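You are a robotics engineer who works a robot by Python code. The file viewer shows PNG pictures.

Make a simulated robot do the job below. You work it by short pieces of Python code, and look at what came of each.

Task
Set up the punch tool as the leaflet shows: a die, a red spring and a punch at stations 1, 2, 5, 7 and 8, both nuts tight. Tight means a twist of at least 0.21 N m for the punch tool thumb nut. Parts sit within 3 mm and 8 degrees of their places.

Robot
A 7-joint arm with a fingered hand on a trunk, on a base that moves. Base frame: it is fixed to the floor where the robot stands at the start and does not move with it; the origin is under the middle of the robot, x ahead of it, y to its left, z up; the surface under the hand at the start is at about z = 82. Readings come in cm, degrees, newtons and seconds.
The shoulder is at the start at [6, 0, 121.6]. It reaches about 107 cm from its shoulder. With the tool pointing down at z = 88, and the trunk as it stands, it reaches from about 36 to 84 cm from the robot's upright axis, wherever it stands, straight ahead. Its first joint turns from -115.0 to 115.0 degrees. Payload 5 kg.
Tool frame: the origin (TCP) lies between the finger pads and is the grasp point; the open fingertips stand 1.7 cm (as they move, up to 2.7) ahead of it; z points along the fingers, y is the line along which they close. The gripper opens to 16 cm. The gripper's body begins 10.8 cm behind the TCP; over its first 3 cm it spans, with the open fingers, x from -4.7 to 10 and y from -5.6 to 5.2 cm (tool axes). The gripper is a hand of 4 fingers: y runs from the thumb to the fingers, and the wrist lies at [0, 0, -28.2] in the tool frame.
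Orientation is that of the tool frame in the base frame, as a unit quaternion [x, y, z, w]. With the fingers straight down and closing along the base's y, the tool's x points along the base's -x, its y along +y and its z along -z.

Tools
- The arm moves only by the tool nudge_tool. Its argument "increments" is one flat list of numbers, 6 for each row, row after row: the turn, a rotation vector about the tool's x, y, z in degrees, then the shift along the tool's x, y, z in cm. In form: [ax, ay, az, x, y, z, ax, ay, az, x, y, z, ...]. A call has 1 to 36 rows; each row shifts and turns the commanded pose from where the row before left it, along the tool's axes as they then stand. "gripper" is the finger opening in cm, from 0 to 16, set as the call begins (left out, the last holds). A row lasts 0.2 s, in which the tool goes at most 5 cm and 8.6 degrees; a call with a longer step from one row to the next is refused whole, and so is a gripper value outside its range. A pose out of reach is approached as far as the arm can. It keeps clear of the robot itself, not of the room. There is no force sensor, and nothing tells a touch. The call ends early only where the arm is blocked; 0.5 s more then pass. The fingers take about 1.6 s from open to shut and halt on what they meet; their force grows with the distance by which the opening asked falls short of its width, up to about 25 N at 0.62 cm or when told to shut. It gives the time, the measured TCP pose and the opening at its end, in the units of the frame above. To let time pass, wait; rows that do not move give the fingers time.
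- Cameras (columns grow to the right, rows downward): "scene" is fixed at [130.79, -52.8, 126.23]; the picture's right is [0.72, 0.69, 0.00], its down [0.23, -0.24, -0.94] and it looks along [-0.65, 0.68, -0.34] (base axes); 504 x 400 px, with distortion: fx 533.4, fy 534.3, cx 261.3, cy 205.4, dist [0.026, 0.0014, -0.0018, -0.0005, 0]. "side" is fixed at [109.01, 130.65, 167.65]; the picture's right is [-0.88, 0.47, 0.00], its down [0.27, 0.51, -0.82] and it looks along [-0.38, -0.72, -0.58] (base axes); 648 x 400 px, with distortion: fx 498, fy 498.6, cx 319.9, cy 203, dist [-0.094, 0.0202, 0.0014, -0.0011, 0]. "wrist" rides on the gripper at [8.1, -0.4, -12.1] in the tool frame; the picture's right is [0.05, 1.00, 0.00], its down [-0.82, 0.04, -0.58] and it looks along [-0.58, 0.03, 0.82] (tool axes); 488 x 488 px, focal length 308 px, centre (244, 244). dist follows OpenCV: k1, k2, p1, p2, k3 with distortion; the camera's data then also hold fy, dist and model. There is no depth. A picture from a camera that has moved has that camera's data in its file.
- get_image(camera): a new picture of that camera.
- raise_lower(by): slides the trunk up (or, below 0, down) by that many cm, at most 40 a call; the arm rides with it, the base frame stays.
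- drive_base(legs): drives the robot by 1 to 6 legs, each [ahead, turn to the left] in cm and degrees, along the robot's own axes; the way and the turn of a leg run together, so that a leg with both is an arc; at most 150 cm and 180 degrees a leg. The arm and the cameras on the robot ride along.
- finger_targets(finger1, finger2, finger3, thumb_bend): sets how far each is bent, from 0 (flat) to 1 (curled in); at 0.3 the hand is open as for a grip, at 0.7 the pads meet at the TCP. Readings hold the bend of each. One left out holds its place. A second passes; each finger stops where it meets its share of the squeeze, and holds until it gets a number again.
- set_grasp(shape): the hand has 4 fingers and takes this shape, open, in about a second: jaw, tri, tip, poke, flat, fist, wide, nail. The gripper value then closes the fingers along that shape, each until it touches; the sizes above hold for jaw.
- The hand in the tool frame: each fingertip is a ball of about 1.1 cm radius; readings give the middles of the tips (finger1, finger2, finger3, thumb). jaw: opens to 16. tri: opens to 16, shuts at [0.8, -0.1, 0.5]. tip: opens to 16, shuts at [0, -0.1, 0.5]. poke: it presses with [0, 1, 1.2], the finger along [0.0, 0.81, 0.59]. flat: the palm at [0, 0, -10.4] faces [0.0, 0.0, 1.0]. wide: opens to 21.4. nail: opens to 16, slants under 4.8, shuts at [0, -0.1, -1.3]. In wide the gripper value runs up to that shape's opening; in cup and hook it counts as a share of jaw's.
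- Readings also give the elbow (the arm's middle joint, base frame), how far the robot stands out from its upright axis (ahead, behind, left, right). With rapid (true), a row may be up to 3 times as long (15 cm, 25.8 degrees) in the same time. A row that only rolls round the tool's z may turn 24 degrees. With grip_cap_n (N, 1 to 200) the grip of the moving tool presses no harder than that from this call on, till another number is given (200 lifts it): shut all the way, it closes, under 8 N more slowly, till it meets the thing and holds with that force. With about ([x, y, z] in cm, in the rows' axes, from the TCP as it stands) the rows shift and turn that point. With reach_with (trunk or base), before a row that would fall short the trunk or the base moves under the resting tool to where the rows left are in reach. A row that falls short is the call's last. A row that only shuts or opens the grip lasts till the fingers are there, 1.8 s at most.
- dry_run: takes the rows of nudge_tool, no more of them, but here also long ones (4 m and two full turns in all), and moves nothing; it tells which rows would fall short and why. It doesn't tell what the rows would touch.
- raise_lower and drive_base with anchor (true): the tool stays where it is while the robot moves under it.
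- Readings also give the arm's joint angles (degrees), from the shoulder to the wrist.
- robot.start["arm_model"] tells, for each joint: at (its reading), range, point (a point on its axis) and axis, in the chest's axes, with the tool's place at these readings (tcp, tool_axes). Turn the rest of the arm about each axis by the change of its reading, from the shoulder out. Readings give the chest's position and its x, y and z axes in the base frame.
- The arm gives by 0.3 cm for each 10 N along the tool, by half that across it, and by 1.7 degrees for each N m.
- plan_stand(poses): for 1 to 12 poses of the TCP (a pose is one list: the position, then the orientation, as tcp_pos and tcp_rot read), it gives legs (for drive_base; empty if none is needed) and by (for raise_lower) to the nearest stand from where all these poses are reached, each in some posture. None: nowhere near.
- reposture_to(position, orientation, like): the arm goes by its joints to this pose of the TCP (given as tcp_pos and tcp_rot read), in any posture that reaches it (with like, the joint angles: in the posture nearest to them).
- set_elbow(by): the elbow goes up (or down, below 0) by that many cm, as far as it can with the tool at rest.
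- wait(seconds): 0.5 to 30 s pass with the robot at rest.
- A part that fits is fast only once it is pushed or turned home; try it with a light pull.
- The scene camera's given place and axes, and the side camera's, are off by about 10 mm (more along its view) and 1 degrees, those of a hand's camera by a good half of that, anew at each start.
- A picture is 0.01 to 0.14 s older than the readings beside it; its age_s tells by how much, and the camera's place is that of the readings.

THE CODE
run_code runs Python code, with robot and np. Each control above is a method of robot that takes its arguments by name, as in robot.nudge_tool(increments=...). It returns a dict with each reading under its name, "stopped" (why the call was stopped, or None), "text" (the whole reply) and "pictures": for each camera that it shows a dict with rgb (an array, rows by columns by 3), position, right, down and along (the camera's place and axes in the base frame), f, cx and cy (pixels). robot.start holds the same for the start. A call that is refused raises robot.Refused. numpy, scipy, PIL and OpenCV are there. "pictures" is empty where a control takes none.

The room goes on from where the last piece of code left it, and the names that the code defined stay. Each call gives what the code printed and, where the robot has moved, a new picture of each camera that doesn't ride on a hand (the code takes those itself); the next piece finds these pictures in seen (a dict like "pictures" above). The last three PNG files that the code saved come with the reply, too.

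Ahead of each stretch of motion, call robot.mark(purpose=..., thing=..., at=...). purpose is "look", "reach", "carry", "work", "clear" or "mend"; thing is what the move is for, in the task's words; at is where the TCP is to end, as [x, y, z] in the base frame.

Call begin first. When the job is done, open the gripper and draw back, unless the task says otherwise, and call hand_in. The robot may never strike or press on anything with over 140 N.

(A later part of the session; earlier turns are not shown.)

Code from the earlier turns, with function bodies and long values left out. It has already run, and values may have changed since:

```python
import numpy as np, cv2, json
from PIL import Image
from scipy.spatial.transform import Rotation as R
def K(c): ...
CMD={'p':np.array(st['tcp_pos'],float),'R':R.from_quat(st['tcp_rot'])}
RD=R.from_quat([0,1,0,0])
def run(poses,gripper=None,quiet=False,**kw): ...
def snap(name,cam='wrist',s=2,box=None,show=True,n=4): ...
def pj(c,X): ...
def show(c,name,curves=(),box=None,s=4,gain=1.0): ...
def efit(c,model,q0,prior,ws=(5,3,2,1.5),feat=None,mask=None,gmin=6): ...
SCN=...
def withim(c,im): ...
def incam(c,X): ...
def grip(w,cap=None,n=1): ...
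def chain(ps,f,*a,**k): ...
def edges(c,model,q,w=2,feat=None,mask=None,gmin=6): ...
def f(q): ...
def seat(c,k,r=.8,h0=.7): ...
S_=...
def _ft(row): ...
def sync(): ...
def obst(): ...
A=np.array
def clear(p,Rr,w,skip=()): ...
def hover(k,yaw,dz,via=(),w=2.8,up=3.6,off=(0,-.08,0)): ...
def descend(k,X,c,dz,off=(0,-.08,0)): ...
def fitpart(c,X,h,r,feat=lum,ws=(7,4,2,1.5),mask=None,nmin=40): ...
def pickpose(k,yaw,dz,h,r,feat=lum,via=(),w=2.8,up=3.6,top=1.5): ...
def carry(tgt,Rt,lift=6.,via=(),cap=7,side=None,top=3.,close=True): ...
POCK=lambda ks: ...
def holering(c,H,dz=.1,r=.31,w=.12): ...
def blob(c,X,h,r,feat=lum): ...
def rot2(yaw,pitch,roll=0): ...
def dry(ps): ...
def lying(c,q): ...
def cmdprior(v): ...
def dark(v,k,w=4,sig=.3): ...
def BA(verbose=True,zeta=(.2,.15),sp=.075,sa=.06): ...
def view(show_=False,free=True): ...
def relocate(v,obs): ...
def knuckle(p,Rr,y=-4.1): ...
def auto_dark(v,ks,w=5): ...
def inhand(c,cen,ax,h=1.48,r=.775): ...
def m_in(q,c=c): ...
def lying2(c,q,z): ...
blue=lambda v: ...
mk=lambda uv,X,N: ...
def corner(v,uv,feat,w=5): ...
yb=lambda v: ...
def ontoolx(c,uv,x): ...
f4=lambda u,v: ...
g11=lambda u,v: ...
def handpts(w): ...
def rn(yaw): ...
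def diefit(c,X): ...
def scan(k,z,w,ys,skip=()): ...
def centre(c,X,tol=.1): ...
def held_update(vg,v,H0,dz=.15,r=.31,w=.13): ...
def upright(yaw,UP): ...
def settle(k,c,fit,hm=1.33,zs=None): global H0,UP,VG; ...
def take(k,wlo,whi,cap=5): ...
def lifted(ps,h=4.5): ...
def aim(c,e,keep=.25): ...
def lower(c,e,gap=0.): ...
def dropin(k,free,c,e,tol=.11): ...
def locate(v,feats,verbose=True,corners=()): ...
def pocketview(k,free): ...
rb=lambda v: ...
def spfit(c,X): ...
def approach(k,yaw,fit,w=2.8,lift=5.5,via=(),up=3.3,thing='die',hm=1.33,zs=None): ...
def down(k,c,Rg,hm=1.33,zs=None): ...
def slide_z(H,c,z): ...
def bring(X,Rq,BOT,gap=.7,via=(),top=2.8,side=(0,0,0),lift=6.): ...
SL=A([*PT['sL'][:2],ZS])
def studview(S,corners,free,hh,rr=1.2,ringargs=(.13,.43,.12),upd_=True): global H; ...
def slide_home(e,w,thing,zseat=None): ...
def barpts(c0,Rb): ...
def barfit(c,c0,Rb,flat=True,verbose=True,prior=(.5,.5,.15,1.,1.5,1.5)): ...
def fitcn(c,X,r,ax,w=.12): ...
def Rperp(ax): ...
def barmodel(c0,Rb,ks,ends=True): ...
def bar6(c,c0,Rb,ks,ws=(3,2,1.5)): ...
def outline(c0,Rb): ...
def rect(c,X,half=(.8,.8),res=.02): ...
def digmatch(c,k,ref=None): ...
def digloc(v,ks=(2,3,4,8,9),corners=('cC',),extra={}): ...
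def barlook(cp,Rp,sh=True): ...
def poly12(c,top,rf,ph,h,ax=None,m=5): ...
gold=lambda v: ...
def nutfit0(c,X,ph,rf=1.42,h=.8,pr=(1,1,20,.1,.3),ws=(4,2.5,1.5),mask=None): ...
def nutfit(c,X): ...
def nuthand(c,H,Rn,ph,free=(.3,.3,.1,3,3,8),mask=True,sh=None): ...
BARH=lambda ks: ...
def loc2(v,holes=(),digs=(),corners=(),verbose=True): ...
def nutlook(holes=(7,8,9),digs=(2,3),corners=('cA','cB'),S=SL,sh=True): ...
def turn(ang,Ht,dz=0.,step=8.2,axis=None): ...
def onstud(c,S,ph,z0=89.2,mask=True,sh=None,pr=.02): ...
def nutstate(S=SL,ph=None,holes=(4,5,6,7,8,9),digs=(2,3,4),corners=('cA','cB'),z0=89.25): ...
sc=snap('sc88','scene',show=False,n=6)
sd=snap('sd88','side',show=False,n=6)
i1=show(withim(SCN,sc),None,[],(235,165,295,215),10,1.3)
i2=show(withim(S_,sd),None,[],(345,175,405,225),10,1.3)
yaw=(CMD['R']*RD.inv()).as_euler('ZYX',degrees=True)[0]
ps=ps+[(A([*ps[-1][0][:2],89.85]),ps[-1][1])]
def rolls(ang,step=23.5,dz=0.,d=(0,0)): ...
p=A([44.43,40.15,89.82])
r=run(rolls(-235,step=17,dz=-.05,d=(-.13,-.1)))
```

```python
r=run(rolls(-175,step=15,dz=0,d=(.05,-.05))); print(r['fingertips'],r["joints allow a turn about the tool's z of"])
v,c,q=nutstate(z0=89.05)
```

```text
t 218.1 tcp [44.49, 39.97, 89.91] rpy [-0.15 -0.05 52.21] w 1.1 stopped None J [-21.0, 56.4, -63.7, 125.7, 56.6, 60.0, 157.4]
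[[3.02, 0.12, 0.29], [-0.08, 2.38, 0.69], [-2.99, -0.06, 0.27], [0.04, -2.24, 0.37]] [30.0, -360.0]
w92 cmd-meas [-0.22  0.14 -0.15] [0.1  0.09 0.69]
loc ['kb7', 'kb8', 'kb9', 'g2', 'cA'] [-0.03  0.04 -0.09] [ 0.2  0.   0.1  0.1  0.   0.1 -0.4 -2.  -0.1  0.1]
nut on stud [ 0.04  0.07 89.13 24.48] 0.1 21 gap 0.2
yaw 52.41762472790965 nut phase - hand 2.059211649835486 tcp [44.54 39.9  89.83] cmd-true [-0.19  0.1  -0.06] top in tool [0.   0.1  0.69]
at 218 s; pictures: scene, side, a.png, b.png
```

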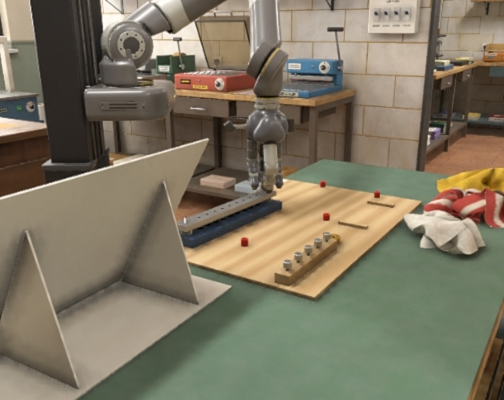

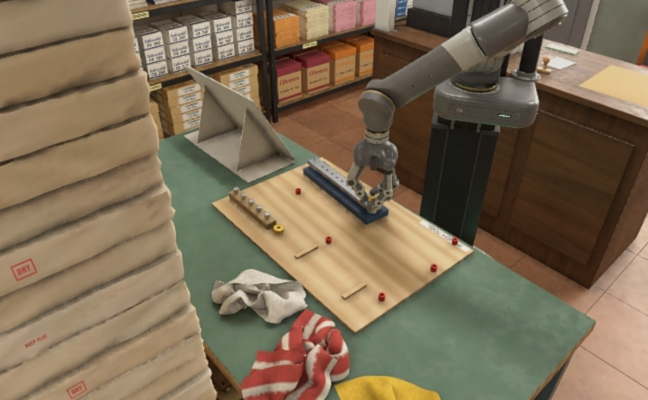

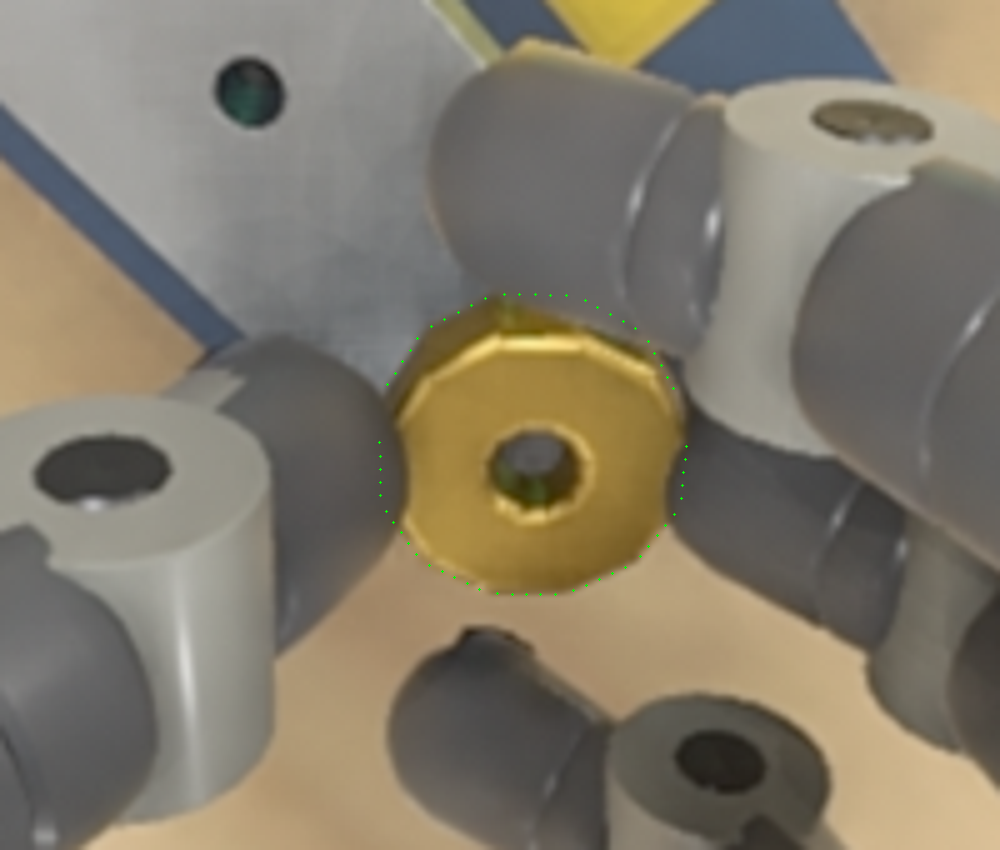

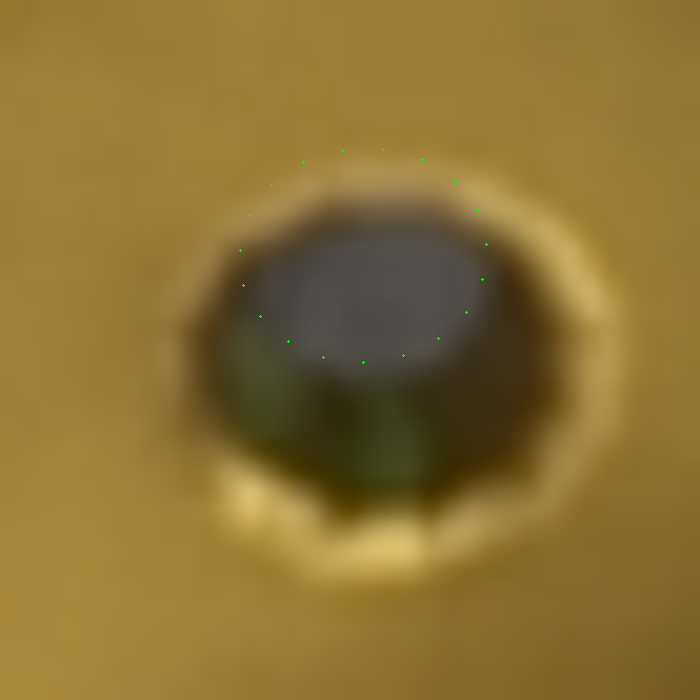

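```python
robot.mark(purpose='reach',thing='thumb nut',at=[float(SL[0]),float(SL[1]),89.7])
r=grip(4.0); print(r['fingertips'])
assert r['fingertips'][1][1]>2.8 and r['fingertips'][3][1]<-3.0
ps=rolls(94,dz=.2,d=(.03,.02)); ps=chain(ps,rolls,422-94-47,dz=0,d=(.05,.1)); ps=chain(ps,rolls,47,dz=-.27)
r=run(ps+ps[-1:]); print(CMD['p'])
v,c,q=nutstate(z0=89.05)
```

```text
t 219.5 tcp [44.42, 39.91, 89.86] rpy [ 0.1  -0.05 52.87] w 4.01 stopped None J [-20.7, 56.1, -63.5, 125.8, 56.4, 60.2, 156.7]
[[3.01, 2.99, 0.57], [-0.01, 3.08, 0.76], [-3.05, 3.04, 0.61], [-0.01, -3.31, 0.41]]
t 223.8 tcp [44.37, 39.94, 89.52] rpy [ -0.16   0.04 115.32] w 4.01 stopped None J [60.9, 36.1, 31.8, 125.7, -49.1, 33.0, -164.5]
[44.43 40.12 89.7 ]
w93 cmd-meas [-0.11  0.37 -0.07] [-0.01  0.23 -0.16]
loc ['kb8', 'kb9', 'cA', 'cB'] [-0.06  0.14 -0.06] [-0.1  0.  -0.  -0.2  0.1 -0.2  0.2  2.1]
nut on stud [-0.02  0.08 89.14 26.89] 0.14 30 gap 0.21
yaw 115.28080459400343 nut phase - hand 1.6075081984063502 tcp [44.48 39.89 89.7 ] cmd-true [-0.05  0.23 -0.  ] top in tool [-0.1   0.04  0.57]
at 224 s; pictures: scene, side, a.png, b.png
```

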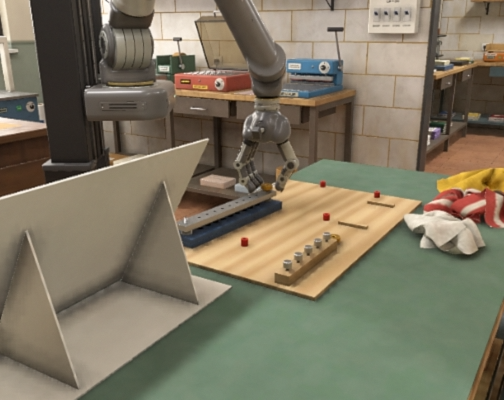

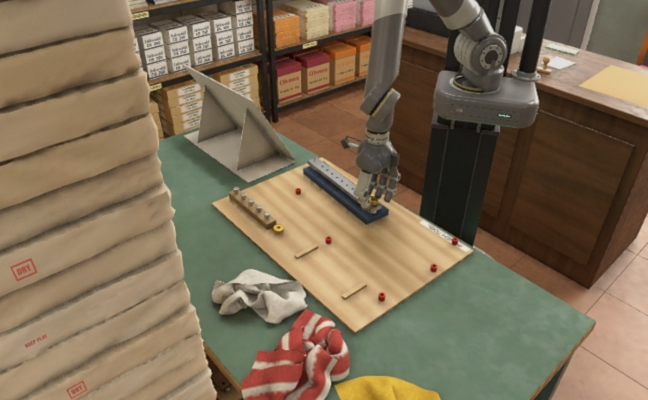

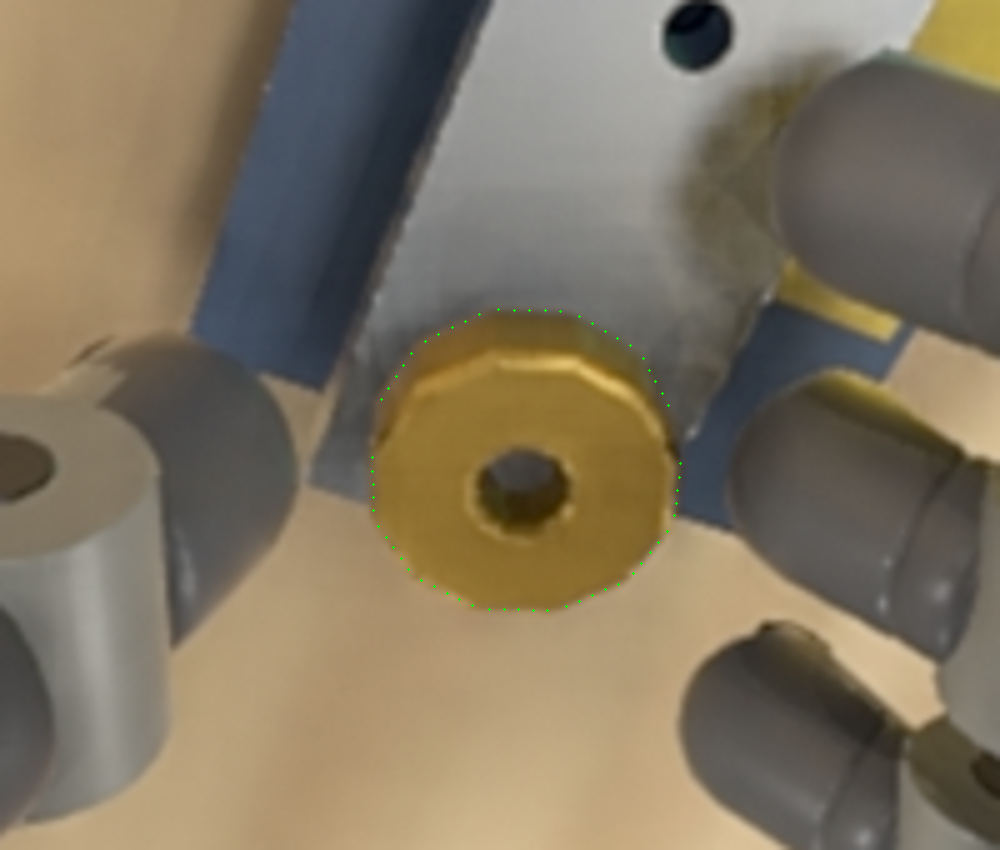

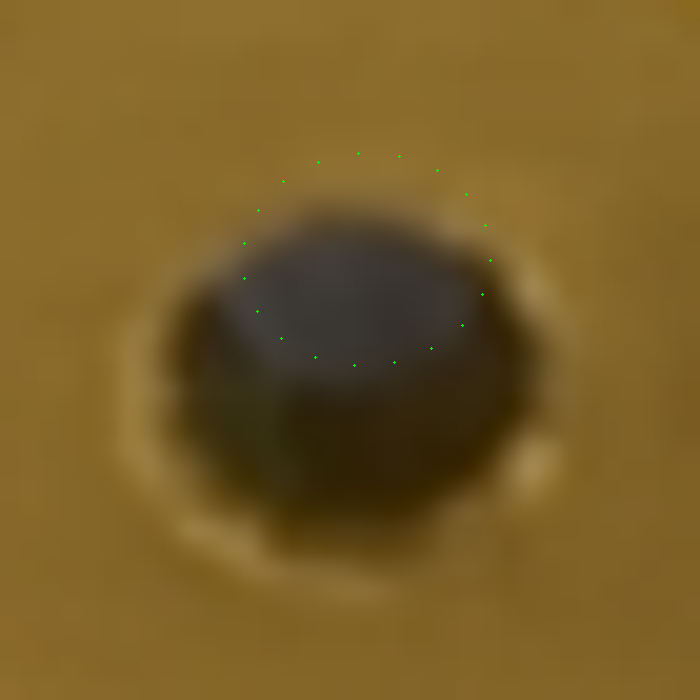

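```python
r=grip(0,15); print(r['fingertips'])
robot.mark(purpose='work',thing='thumb nut',at=[float(SL[0]),float(SL[1]),89.7])
r=run(rolls(-245,step=17,dz=0,d=(-.08,-.1))); print(r['fingertips'],r["joints allow a turn about the tool's z of"])
v,c,q=nutstate(z0=89.0)
```

```text
t 225.1 tcp [44.37, 39.95, 89.5] rpy [ -0.06   0.1  115.  ] w 1.98 stopped None J [60.9, 36.1, 31.7, 125.7, -49.1, 32.9, -164.3]
[[2.98, 1.47, 0.74], [0.04, 2.49, 0.64], [-2.94, 1.32, 0.58], [0.04, -2.64, 0.41]]
t 228.6 tcp [44.23, 40.14, 89.71] rpy [  -0.2    -0.16 -130.46] w 1.23 stopped None J [10.6, 33.9, -24.6, 125.7, 23.8, 30.8, 18.6]
[[3.02, 0.09, 0.49], [-0.06, 2.58, 0.72], [-2.99, 0.1, 0.37], [0.01, -2.16, 0.42]] [210.0, -260.0]
w94 cmd-meas [ 0.13 -0.09 -0.15] [ 0.06 -0.2   0.4 ]
loc ['kb6', 'kb7', 'kb8', 'kb9', 'cA', 'cB'] [ 0.14 -0.07 -0.19] [ 0.  -0.2 -0.1 -0.   0.2 -0.1  0.2 -0.1 -0.1  0.2 -0.2  0.1]
nut on stud [-0.   -0.   88.89 26.2 ] 0.13 24 gap -0.03
yaw -130.27901986414332 nut phase - hand 6.47885135041966 tcp [44.36 40.05 89.67] cmd-true [-0.01 -0.03  0.03] top in tool [-0.08  0.15  0.77]
at 229 s; pictures: scene, side, a.png, b.png
```

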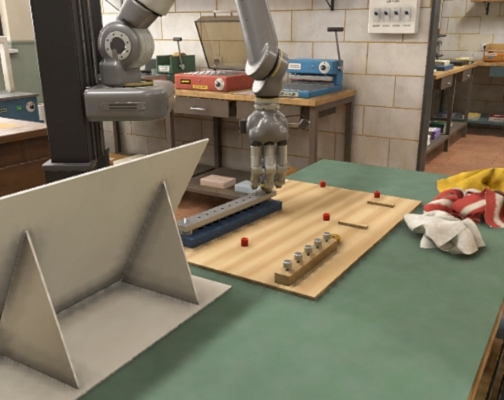

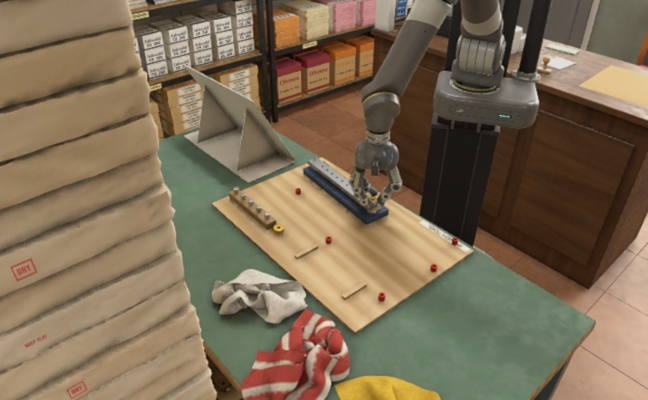

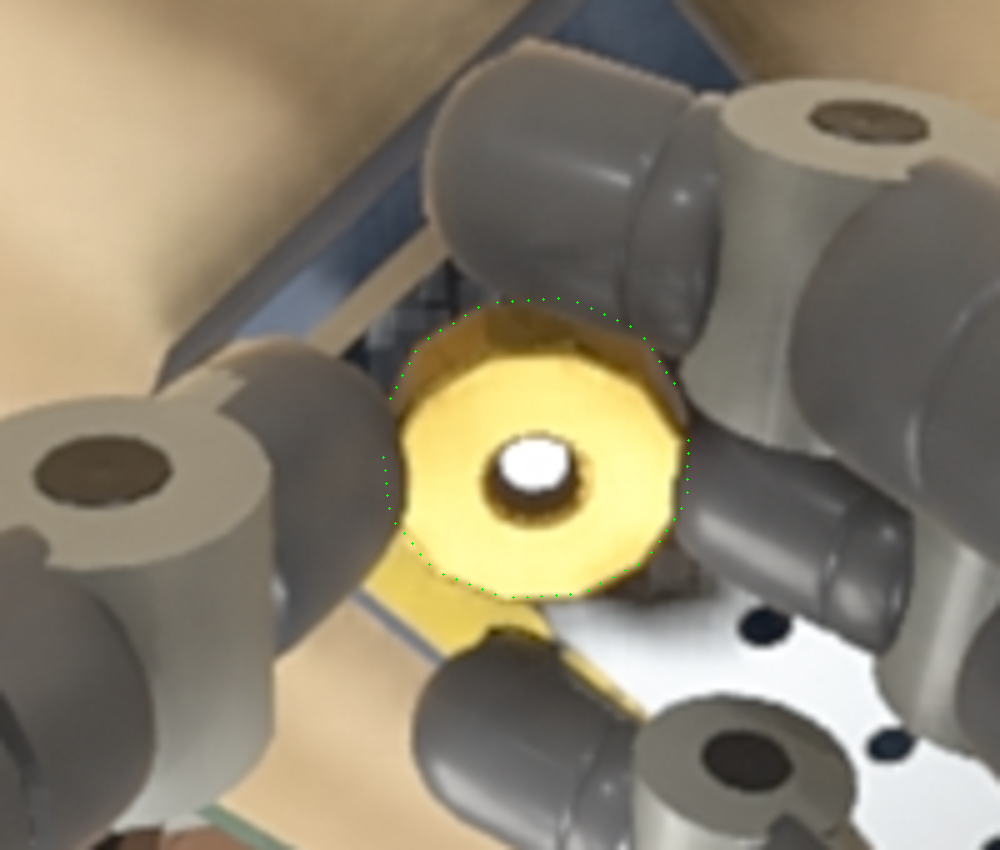

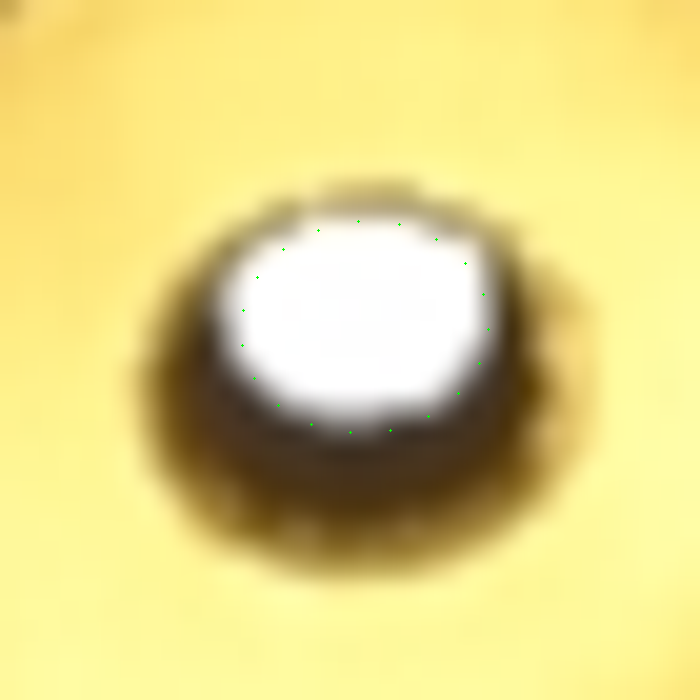

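```python
r=run(rolls(-8,step=8,dz=.12)+[]) if False else None
ps=rolls(-8,step=8,dz=.12); ps=chain(ps,rolls,-32,step=8)
r=run(ps); print(r['fingertips'])
v,c,q=nutstate(z0=88.9)
```

```text
t 229.9 tcp [44.37, 40.18, 89.78] rpy [  -0.22    0.13 -170.36] w 1.14 stopped None J [2.0, 36.6, -34.4, 125.8, 34.6, 34.5, 47.7]
[[3.02, 0.09, 0.49], [-0.06, 2.58, 0.72], [-2.99, 0.1, 0.37], [0.01, -2.16, 0.42]]
w95 cmd-meas [-0.1  -0.06 -0.2 ] [-0.28  0.09  0.34]
loc ['cA', 'cB'] [ 0.02 -0.05 -0.2 ] [-3.7 -0.3  0.6  0.1]
nut on stud [ 0.   -0.03 89.1  16.75] 0.19 25 gap 0.17
yaw -170.2630955348832 nut phase - hand 7.0090390130931155 tcp [44.46 40.02 89.81] cmd-true [-0.11 -0.    0.01] top in tool [-0.07  0.16  0.71]
at 230 s; pictures: scene, side, a.png, b.png
```

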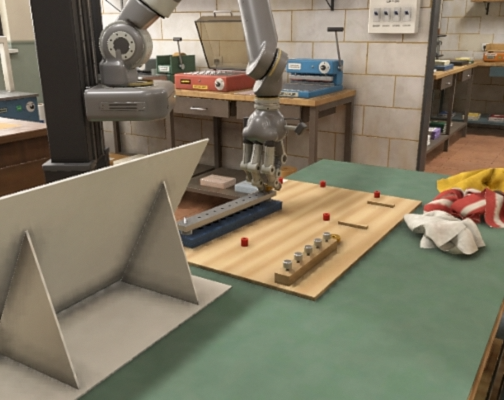

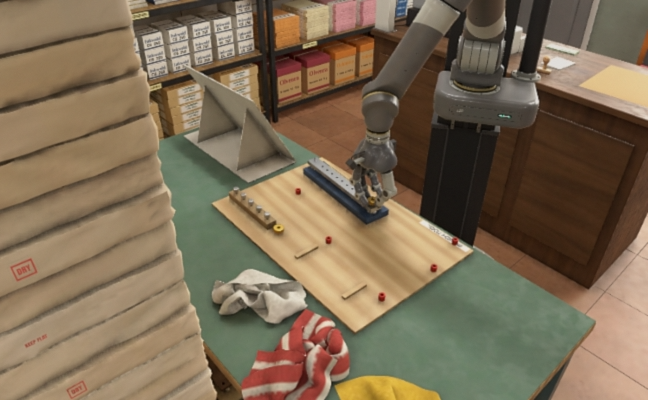

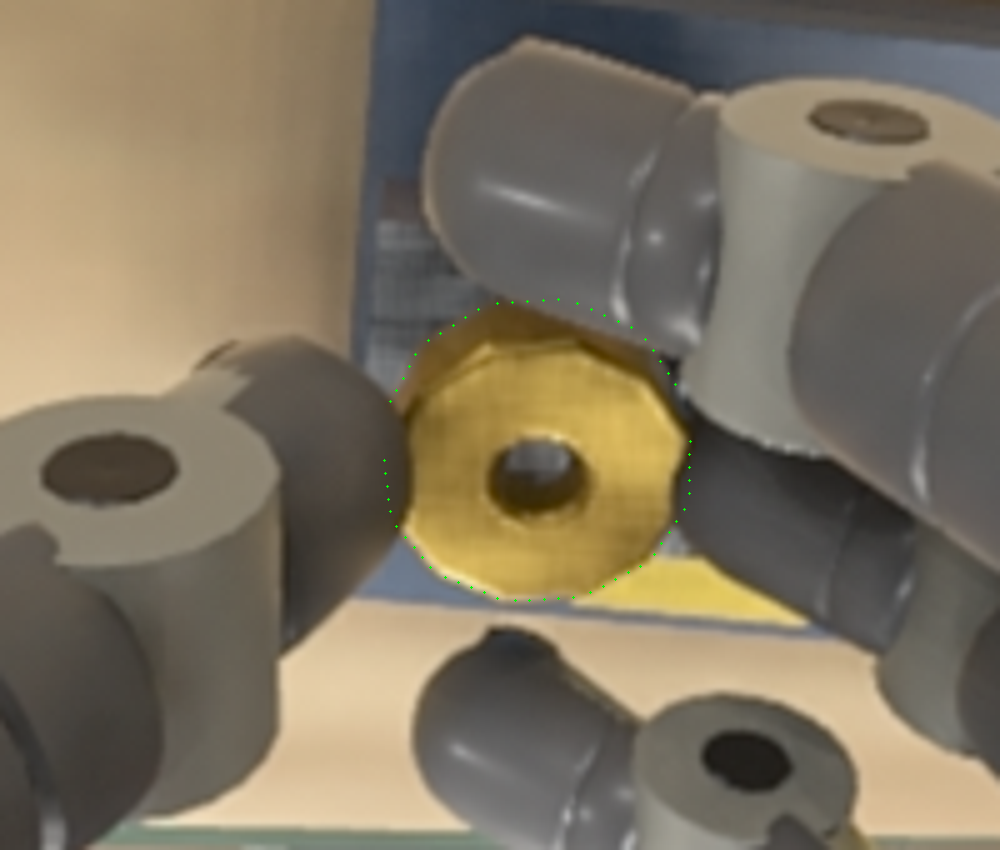

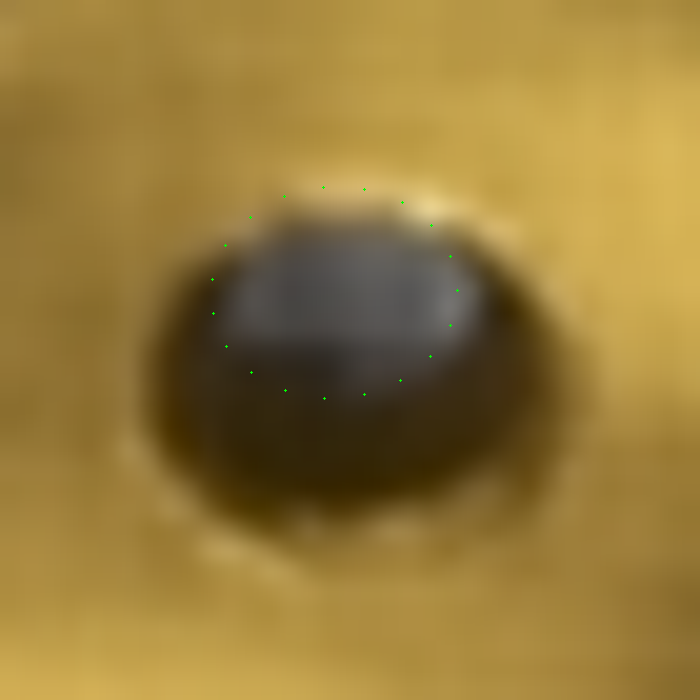

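```python
r=run(rolls(-130,step=13,dz=-.04,d=(.0,-.02))); print(r['fingertips'],r["joints allow a turn about the tool's z of"])
v,c,q=nutstate(z0=88.95)
```

```text
t 232.3 tcp [44.61, 39.95, 89.79] rpy [-0.06 -0.1  60.  ] w 1.03 stopped None J [-20.4, 55.3, -63.0, 125.8, 56.2, 58.9, 150.3]
[[2.99, 0.03, 0.41], [-0.06, 2.58, 0.72], [-2.99, 0.1, 0.37], [0.01, -2.16, 0.42]] [40.0, -360.0]
w96 cmd-meas [-0.01  0.08 -0.12] [-0.17  0.12  0.03]
loc ['kb7', 'kb8', 'kb9', 'g2', 'cA'] [ 0.15 -0.08  0.01] [ 0.3  0.4 -0.1  0.1 -0.3 -0.  -0.5 -1.8  0.5 -0. ]
nut on stud [ 0.01  0.08 89.03  5.32] 0.17 21 gap 0.1
yaw 60.106034376756924 nut phase - hand 5.213256248265395 tcp [44.51 39.83 89.91] cmd-true [-0.16  0.17 -0.13] top in tool [-0.07  0.14  0.88]
at 232 s; pictures: scene, side, a.png, b.png
```

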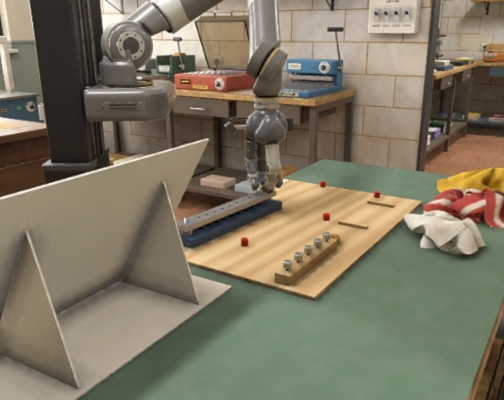

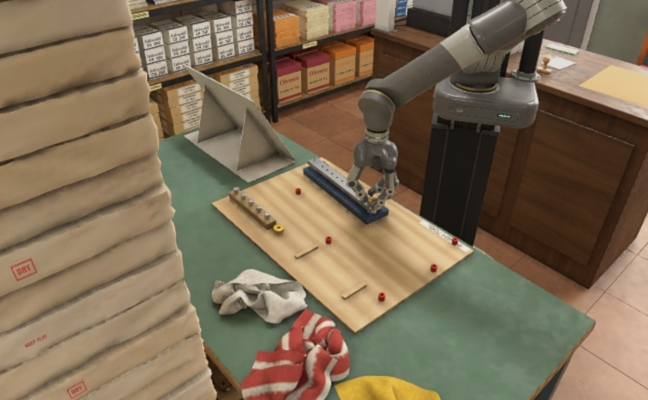

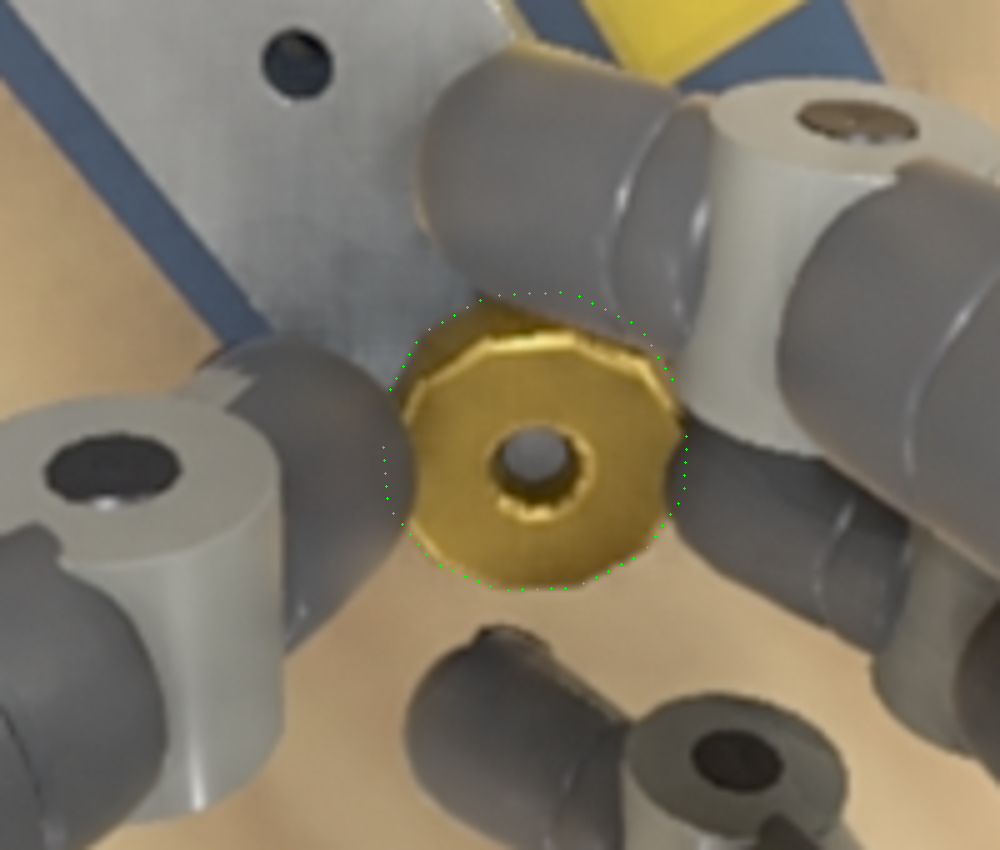

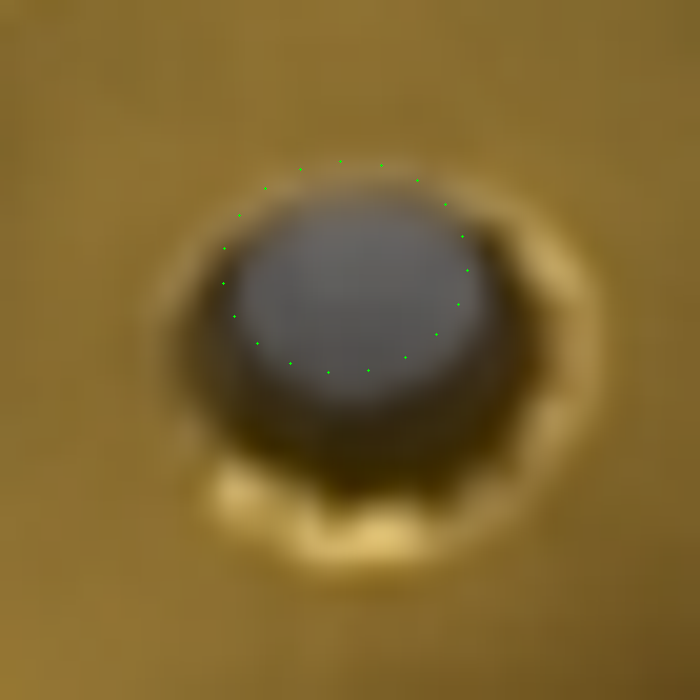

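```python
r=run(rolls(-20,step=7)); print(r['fingertips'],r["joints allow a turn about the tool's z of"])
v,c,q=nutstate(z0=88.95)
```

```text
t 233.3 tcp [44.56, 39.79, 89.69] rpy [-0.19 -0.18 39.88] w 1.04 stopped None J [-22.5, 59.1, -66.2, 125.9, 57.8, 63.5, 167.5]
[[2.99, 0.03, 0.41], [-0.06, 2.58, 0.72], [-2.99, 0.1, 0.37], [0.01, -2.16, 0.42]] [20.0, -360.0]
w97 cmd-meas [-0.12  0.38 -0.06] [0.05 0.29 0.13]
loc ['kb6', 'kb7', 'kb8', 'kb9', 'g2', 'cA', 'cB'] [ 0.02  0.15 -0.1 ] [-0.1 -0.1  0.1  0.3  0.3  0.4  0.3  0.6 -0.4 -1.6 -0.2 -0.9 -0.1 -0.1]
nut on stud [ 0.03  0.04 88.93 16.69] 0.17 22 gap -0.0
yaw 40.009490769505405 nut phase - hand 6.682681514232566 tcp [44.5  39.76 89.75] cmd-true [-0.15  0.24  0.03] top in tool [-0.07  0.17  0.82]
at 233 s; pictures: scene, side, a.png, b.png
```

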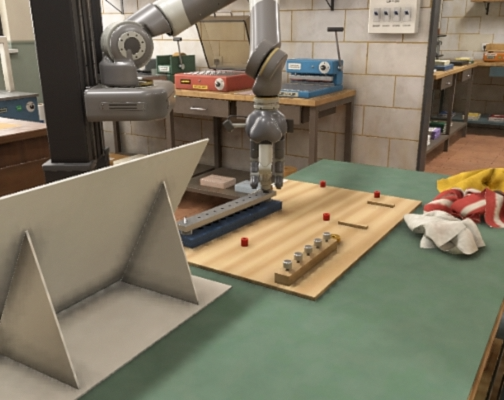

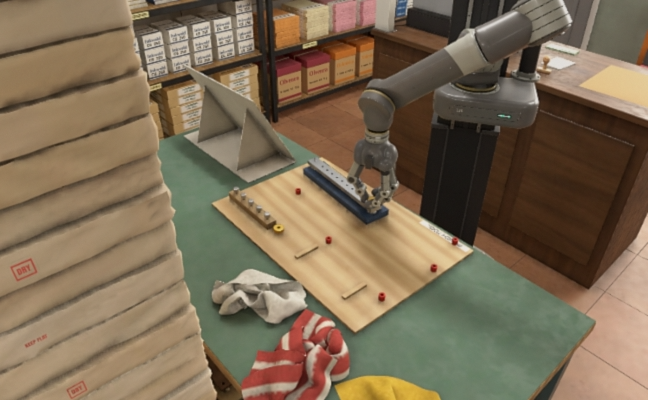

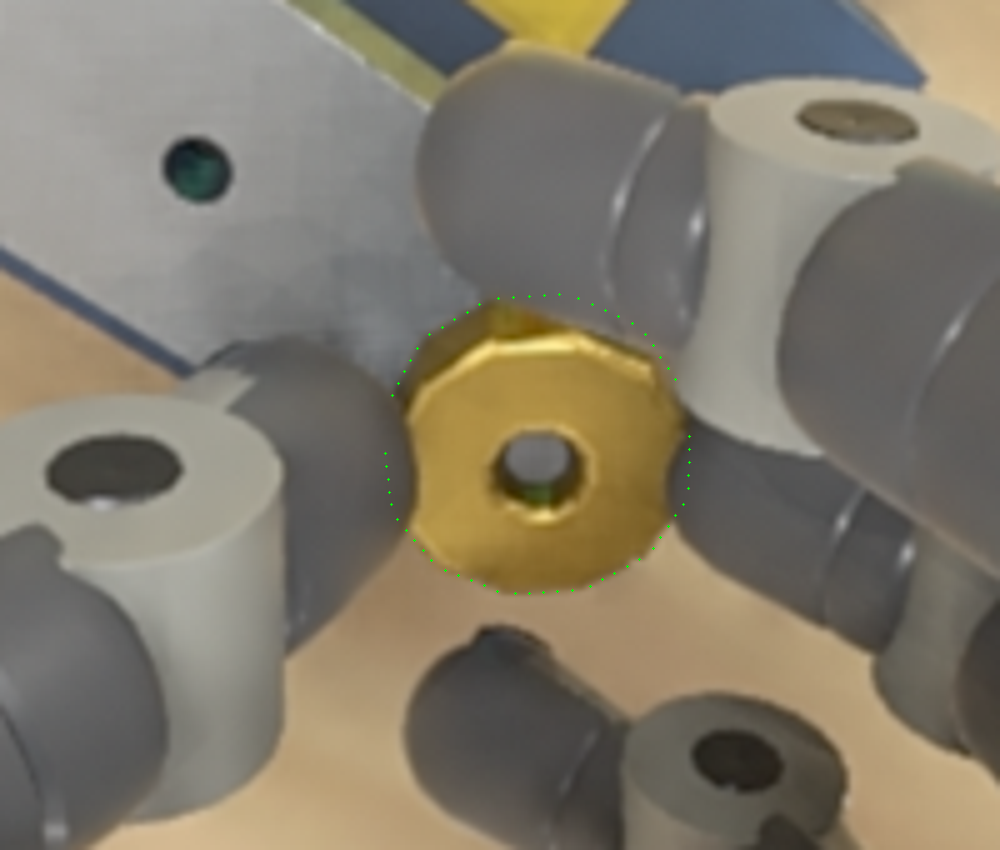

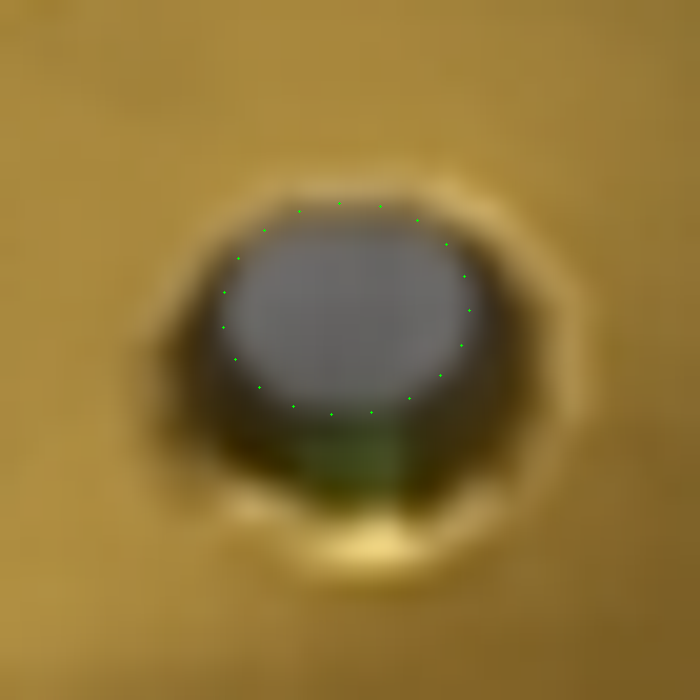

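```python
def cyaw(): return (CMD['R']*RD.inv()).as_euler('ZYX',degrees=True)[0]
robot.mark(purpose='reach',thing='thumb nut',at=[float(SL[0]),float(SL[1]),89.65])
r=grip(4.0); print(r['fingertips'])
assert r['fingertips'][1][1]>2.8 and r['fingertips'][3][1]<-3.0
tot=105.5-cyaw()+360; p=CMD['p']
ps=rolls(94,dz=89.95-p[2],d=(.03,.02)); ps=chain(ps,rolls,tot-94-47,dz=0,d=(44.42-p[0]-.03,40.15-p[1]-.02)); ps=chain(ps,rolls,47,dz=-.3)
r=run(ps+ps[-1:]); print(CMD['p'])
v,c,q=nutstate(z0=88.95)
```

```text
t 234.8 tcp [44.31, 39.97, 89.74] rpy [-0.04 -0.11 40.24] w 4.03 stopped None J [-22.5, 59.0, -66.1, 125.9, 57.6, 63.7, 167.3]
[[2.99, 3.02, 0.55], [0.04, 3.06, 0.6], [-3.05, 3.03, 0.63], [-0.01, -3.32, 0.33]]
t 239.1 tcp [44.47, 39.98, 89.87] rpy [  0.16  -0.02 106.1 ] w 4.04 stopped None J [59.5, 35.5, 30.3, 125.5, -46.4, 32.9, -157.4]
[44.42 40.15 89.65]
w98 cmd-meas [ 0.02  0.11 -0.11] [ 0.07 -0.23 -0.52]
loc ['kb8', 'kb9', 'g2', 'cB'] [ 0.04 -0.06  0.08] [-0.3  0.5 -0.2 -0.   0.6 -1.4  0.1  0.1]
nut on stud [-0.05  0.09 88.96 14.24] 0.23 30 gap 0.03
yaw 106.03814561478049 nut phase - hand -1.8020439715615595 tcp [44.44 39.98 89.84] cmd-true [-0.02  0.17 -0.19] top in tool [-0.02  0.07  0.89]
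at 239 s; pictures: scene, side, a.png, b.png
```

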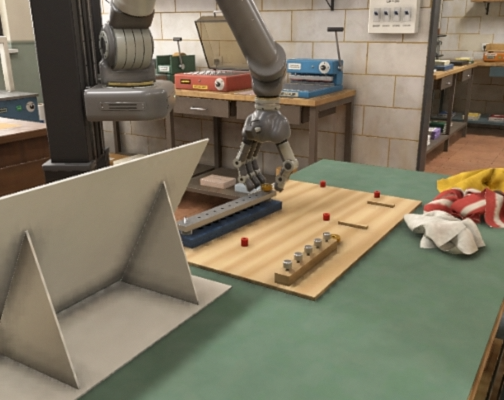

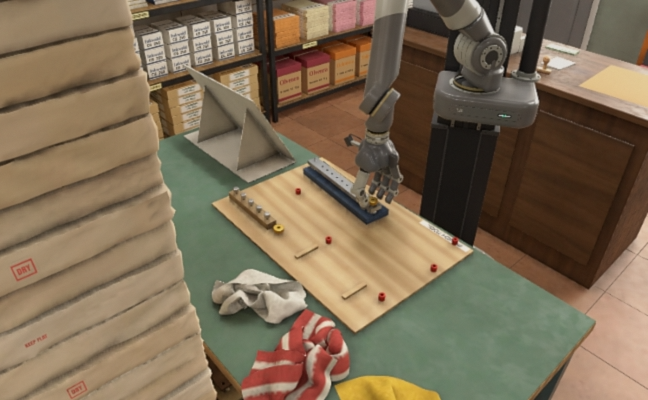

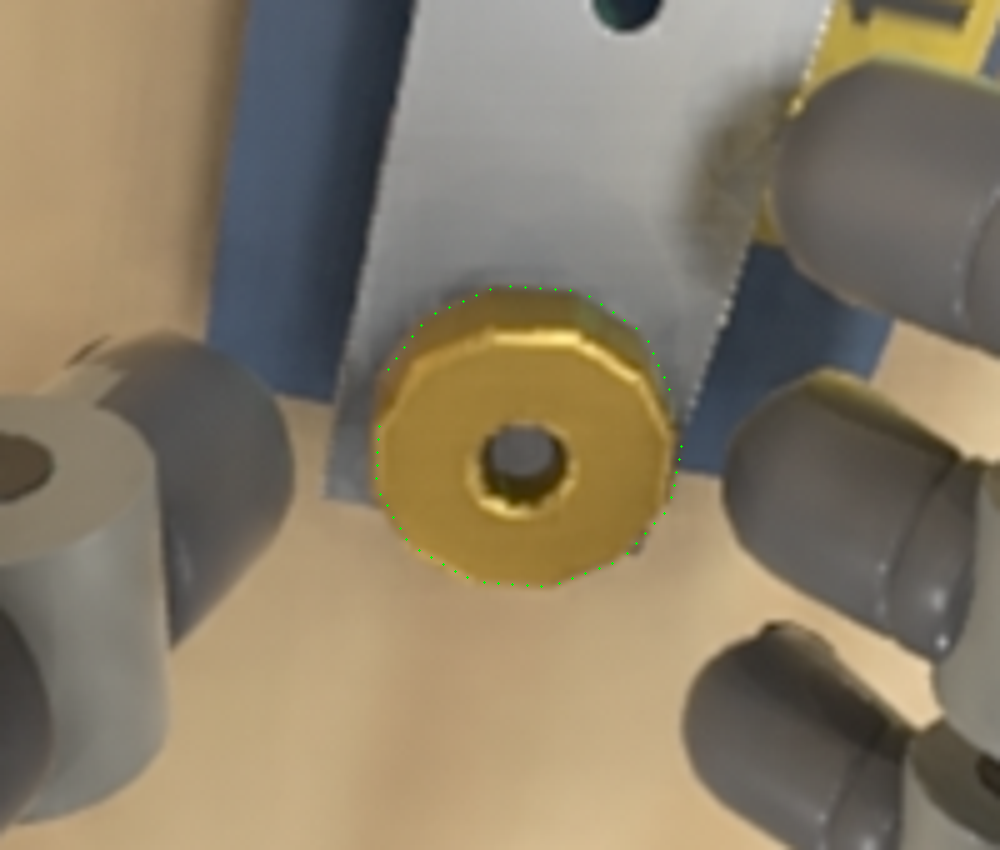

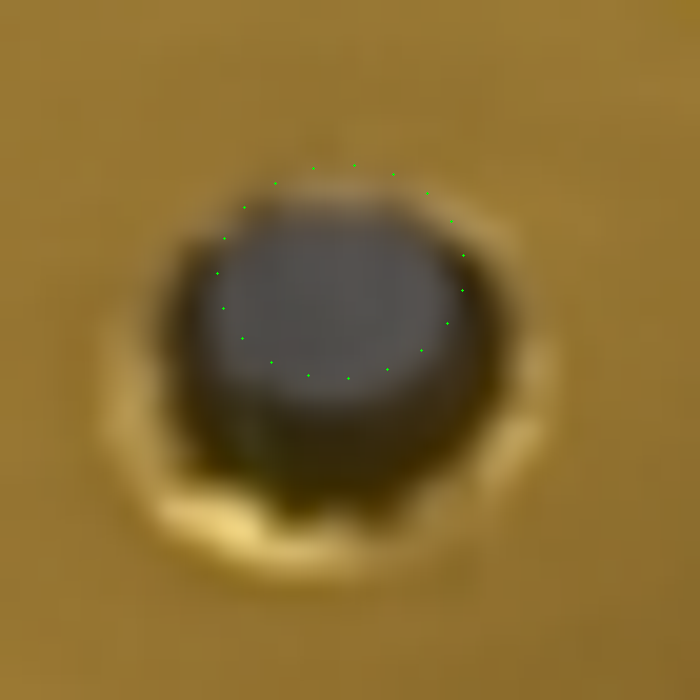

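```python
r=run([(CMD['p']+[0,0,-.08],CMD['R'])])
r=grip(0,16); print(r['fingertips'])
def lagof(q,c): 
    yaw=(c['tR']*RD.inv()).as_euler('ZYX',degrees=True)[0]; return (q[3]-yaw+15)%30-15
def nutstate(S=SL,holes=(4,5,6,7,8,9),digs=(2,3,4),corners=('cA','cB'),z0=88.95):
    v=view(free=False); c=loc2(v,holes,digs,corners,verbose=False)
    yaw=(c['tR']*RD.inv()).as_euler('ZYX',degrees=True)[0]
    fits=[]
    for d in (-9,1,11):
        mm=lambda q:poly12(c,A([S[0]+q[0],S[1]+q[1],q[2]]),1.45,q[3],.81,m=9)
        q,i=efit(c,mm,[0,0,z0,yaw+d],[.07,.07,.5,30],feat=None,ws=(5,3,1.5,1.5),gmin=5,mask=lambda uv,X,N:np.abs(c['tR'].inv().apply(N)[:,1])<.8)
        fits.append((i['med'],q,mm(q)[0]))
    med,q,cv=min(fits,key=lambda t:t[0]); top=A([S[0]+q[0],S[1]+q[1],q[2]])
    print('yaw %.1f lag %.1f phase %.1f med %.2f'%(yaw,lagof(q,c),q[3]%30,med),[round(lagof(f[1],c),1) for f in fits],'top',q[:3],'tcp',c['tp'],'cmd-true',CMD['p']-c['tp'],'in tool',incam(c,top))
    show(c,'a.png',[cv],(150,130,350,300),5,1.3); u=pj(c,top)[0]
    show(c,'b.png',[],(int(u[0])-17,int(u[1])-17,int(u[0])+18,int(u[1])+18),20,1.2)
    return v,c,q
v,c,q=nutstate(); l0=lagof(q,c)
robot.mark(purpose='work',thing='thumb nut',at=[float(SL[0]),float(SL[1]),89.65])
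for k in range(3):
    r=run(rolls(-78,step=13,dz=.02,d=(-.03,-.04))); print(r['fingertips'])
    v,c,q=nutstate()
    if abs((lagof(q,c)-l0+15)%30-15)>6.5 or np.linalg.norm(CMD['p']-c['tp'])>.45: break
```

```text
t 239.5 tcp [44.41, 40.09, 89.6] rpy [  0.16  -0.02 105.69] w 4.04 stopped None J [59.3, 35.6, 30.0, 125.5, -46.4, 32.7, -157.0]
t 240.8 tcp [44.42, 40.09, 89.63] rpy [  0.16  -0.02 105.69] w 1.98 stopped None J [59.3, 35.6, 30.1, 125.4, -46.3, 32.8, -157.0]
[[3.0, 1.39, 0.55], [-0.02, 2.55, 0.61], [-3.01, 1.57, 0.58], [-0.07, -2.63, 0.44]]
w99 cmd-meas [-0.    0.16 -0.17] [ 0.17 -0.25 -0.02]
yaw 105.6 lag -0.7 phase 14.9 med 0.27 [np.float64(-0.7), np.float64(-0.3), np.float64(-0.6)] top [-0.07  0.09 88.97] tcp [44.48 39.97 89.77] cmd-true [-0.06  0.18 -0.2 ] in tool [-0.04  0.12  0.8 ]
t 242.4 tcp [44.72, 39.84, 89.6] rpy [ 0.    0.   27.07] w 1.42 stopped None J [45.1, 32.2, 13.6, 125.6, -25.1, 27.6, -94.6]
[[3.01, 0.0, 0.27], [-0.02, 2.55, 0.61], [-3.01, 0.31, 0.28], [-0.05, -2.18, 0.23]]
w100 cmd-meas [-0.21  0.27 -0.04] [-0.1   0.14  0.34]
yaw 27.2 lag -2.2 phase 25.0 med 0.10 [np.float64(-2.2), np.float64(-1.8), np.float64(1.5)] top [-0.02  0.02 89.05] tcp [44.59 39.82 89.66] cmd-true [-0.2   0.29 -0.07] in tool [0.13 0.17 0.61]
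t 244.0 tcp [44.31, 39.68, 89.58] rpy [ -0.26   0.   -50.93] w 1.41 stopped None J [27.6, 31.7, -5.8, 125.8, 0.6, 26.6, -38.6]
[[3.01, 0.0, 0.27], [-0.02, 2.55, 0.61], [-3.01, 0.31, 0.28], [-0.05, -2.18, 0.23]]
w101 cmd-meas [ 0.03  0.18 -0.15] [ 0.14 -0.06  0.47]
yaw -51.0 lag -4.0 phase 5.0 med 0.13 [np.float64(9.5), np.float64(-3.2), np.float64(-4.0)] top [ 0.01  0.11 88.98] tcp [44.35 39.87 89.72] cmd-true [ 0.01  0.2  -0.11] in tool [0.05 0.14 0.74]
t 245.5 tcp [44.12, 39.88, 89.54] rpy [  -0.36    0.05 -128.56] w 1.34 stopped None J [11.3, 34.0, -24.1, 125.9, 24.4, 30.4, 16.4]
[[3.01, 0.0, 0.27], [-0.02, 2.55, 0.61], [-2.98, 0.22, 0.33], [-0.05, -2.18, 0.23]]
w102 cmd-meas [ 0.04  0.19 -0.11] [-0.28 -0.23  0.04]
yaw -128.5 lag -2.0 phase 19.5 med 0.13 [np.float64(-2.0), np.float64(-2.0), np.float64(9.8)] top [ 0.01 -0.08 88.74] tcp [44.23 39.86 89.53] cmd-true [0.1  0.17 0.1 ] in tool [0.08 0.19 0.78]
at 245 s; pictures: scene, side, a.png, b.png
```

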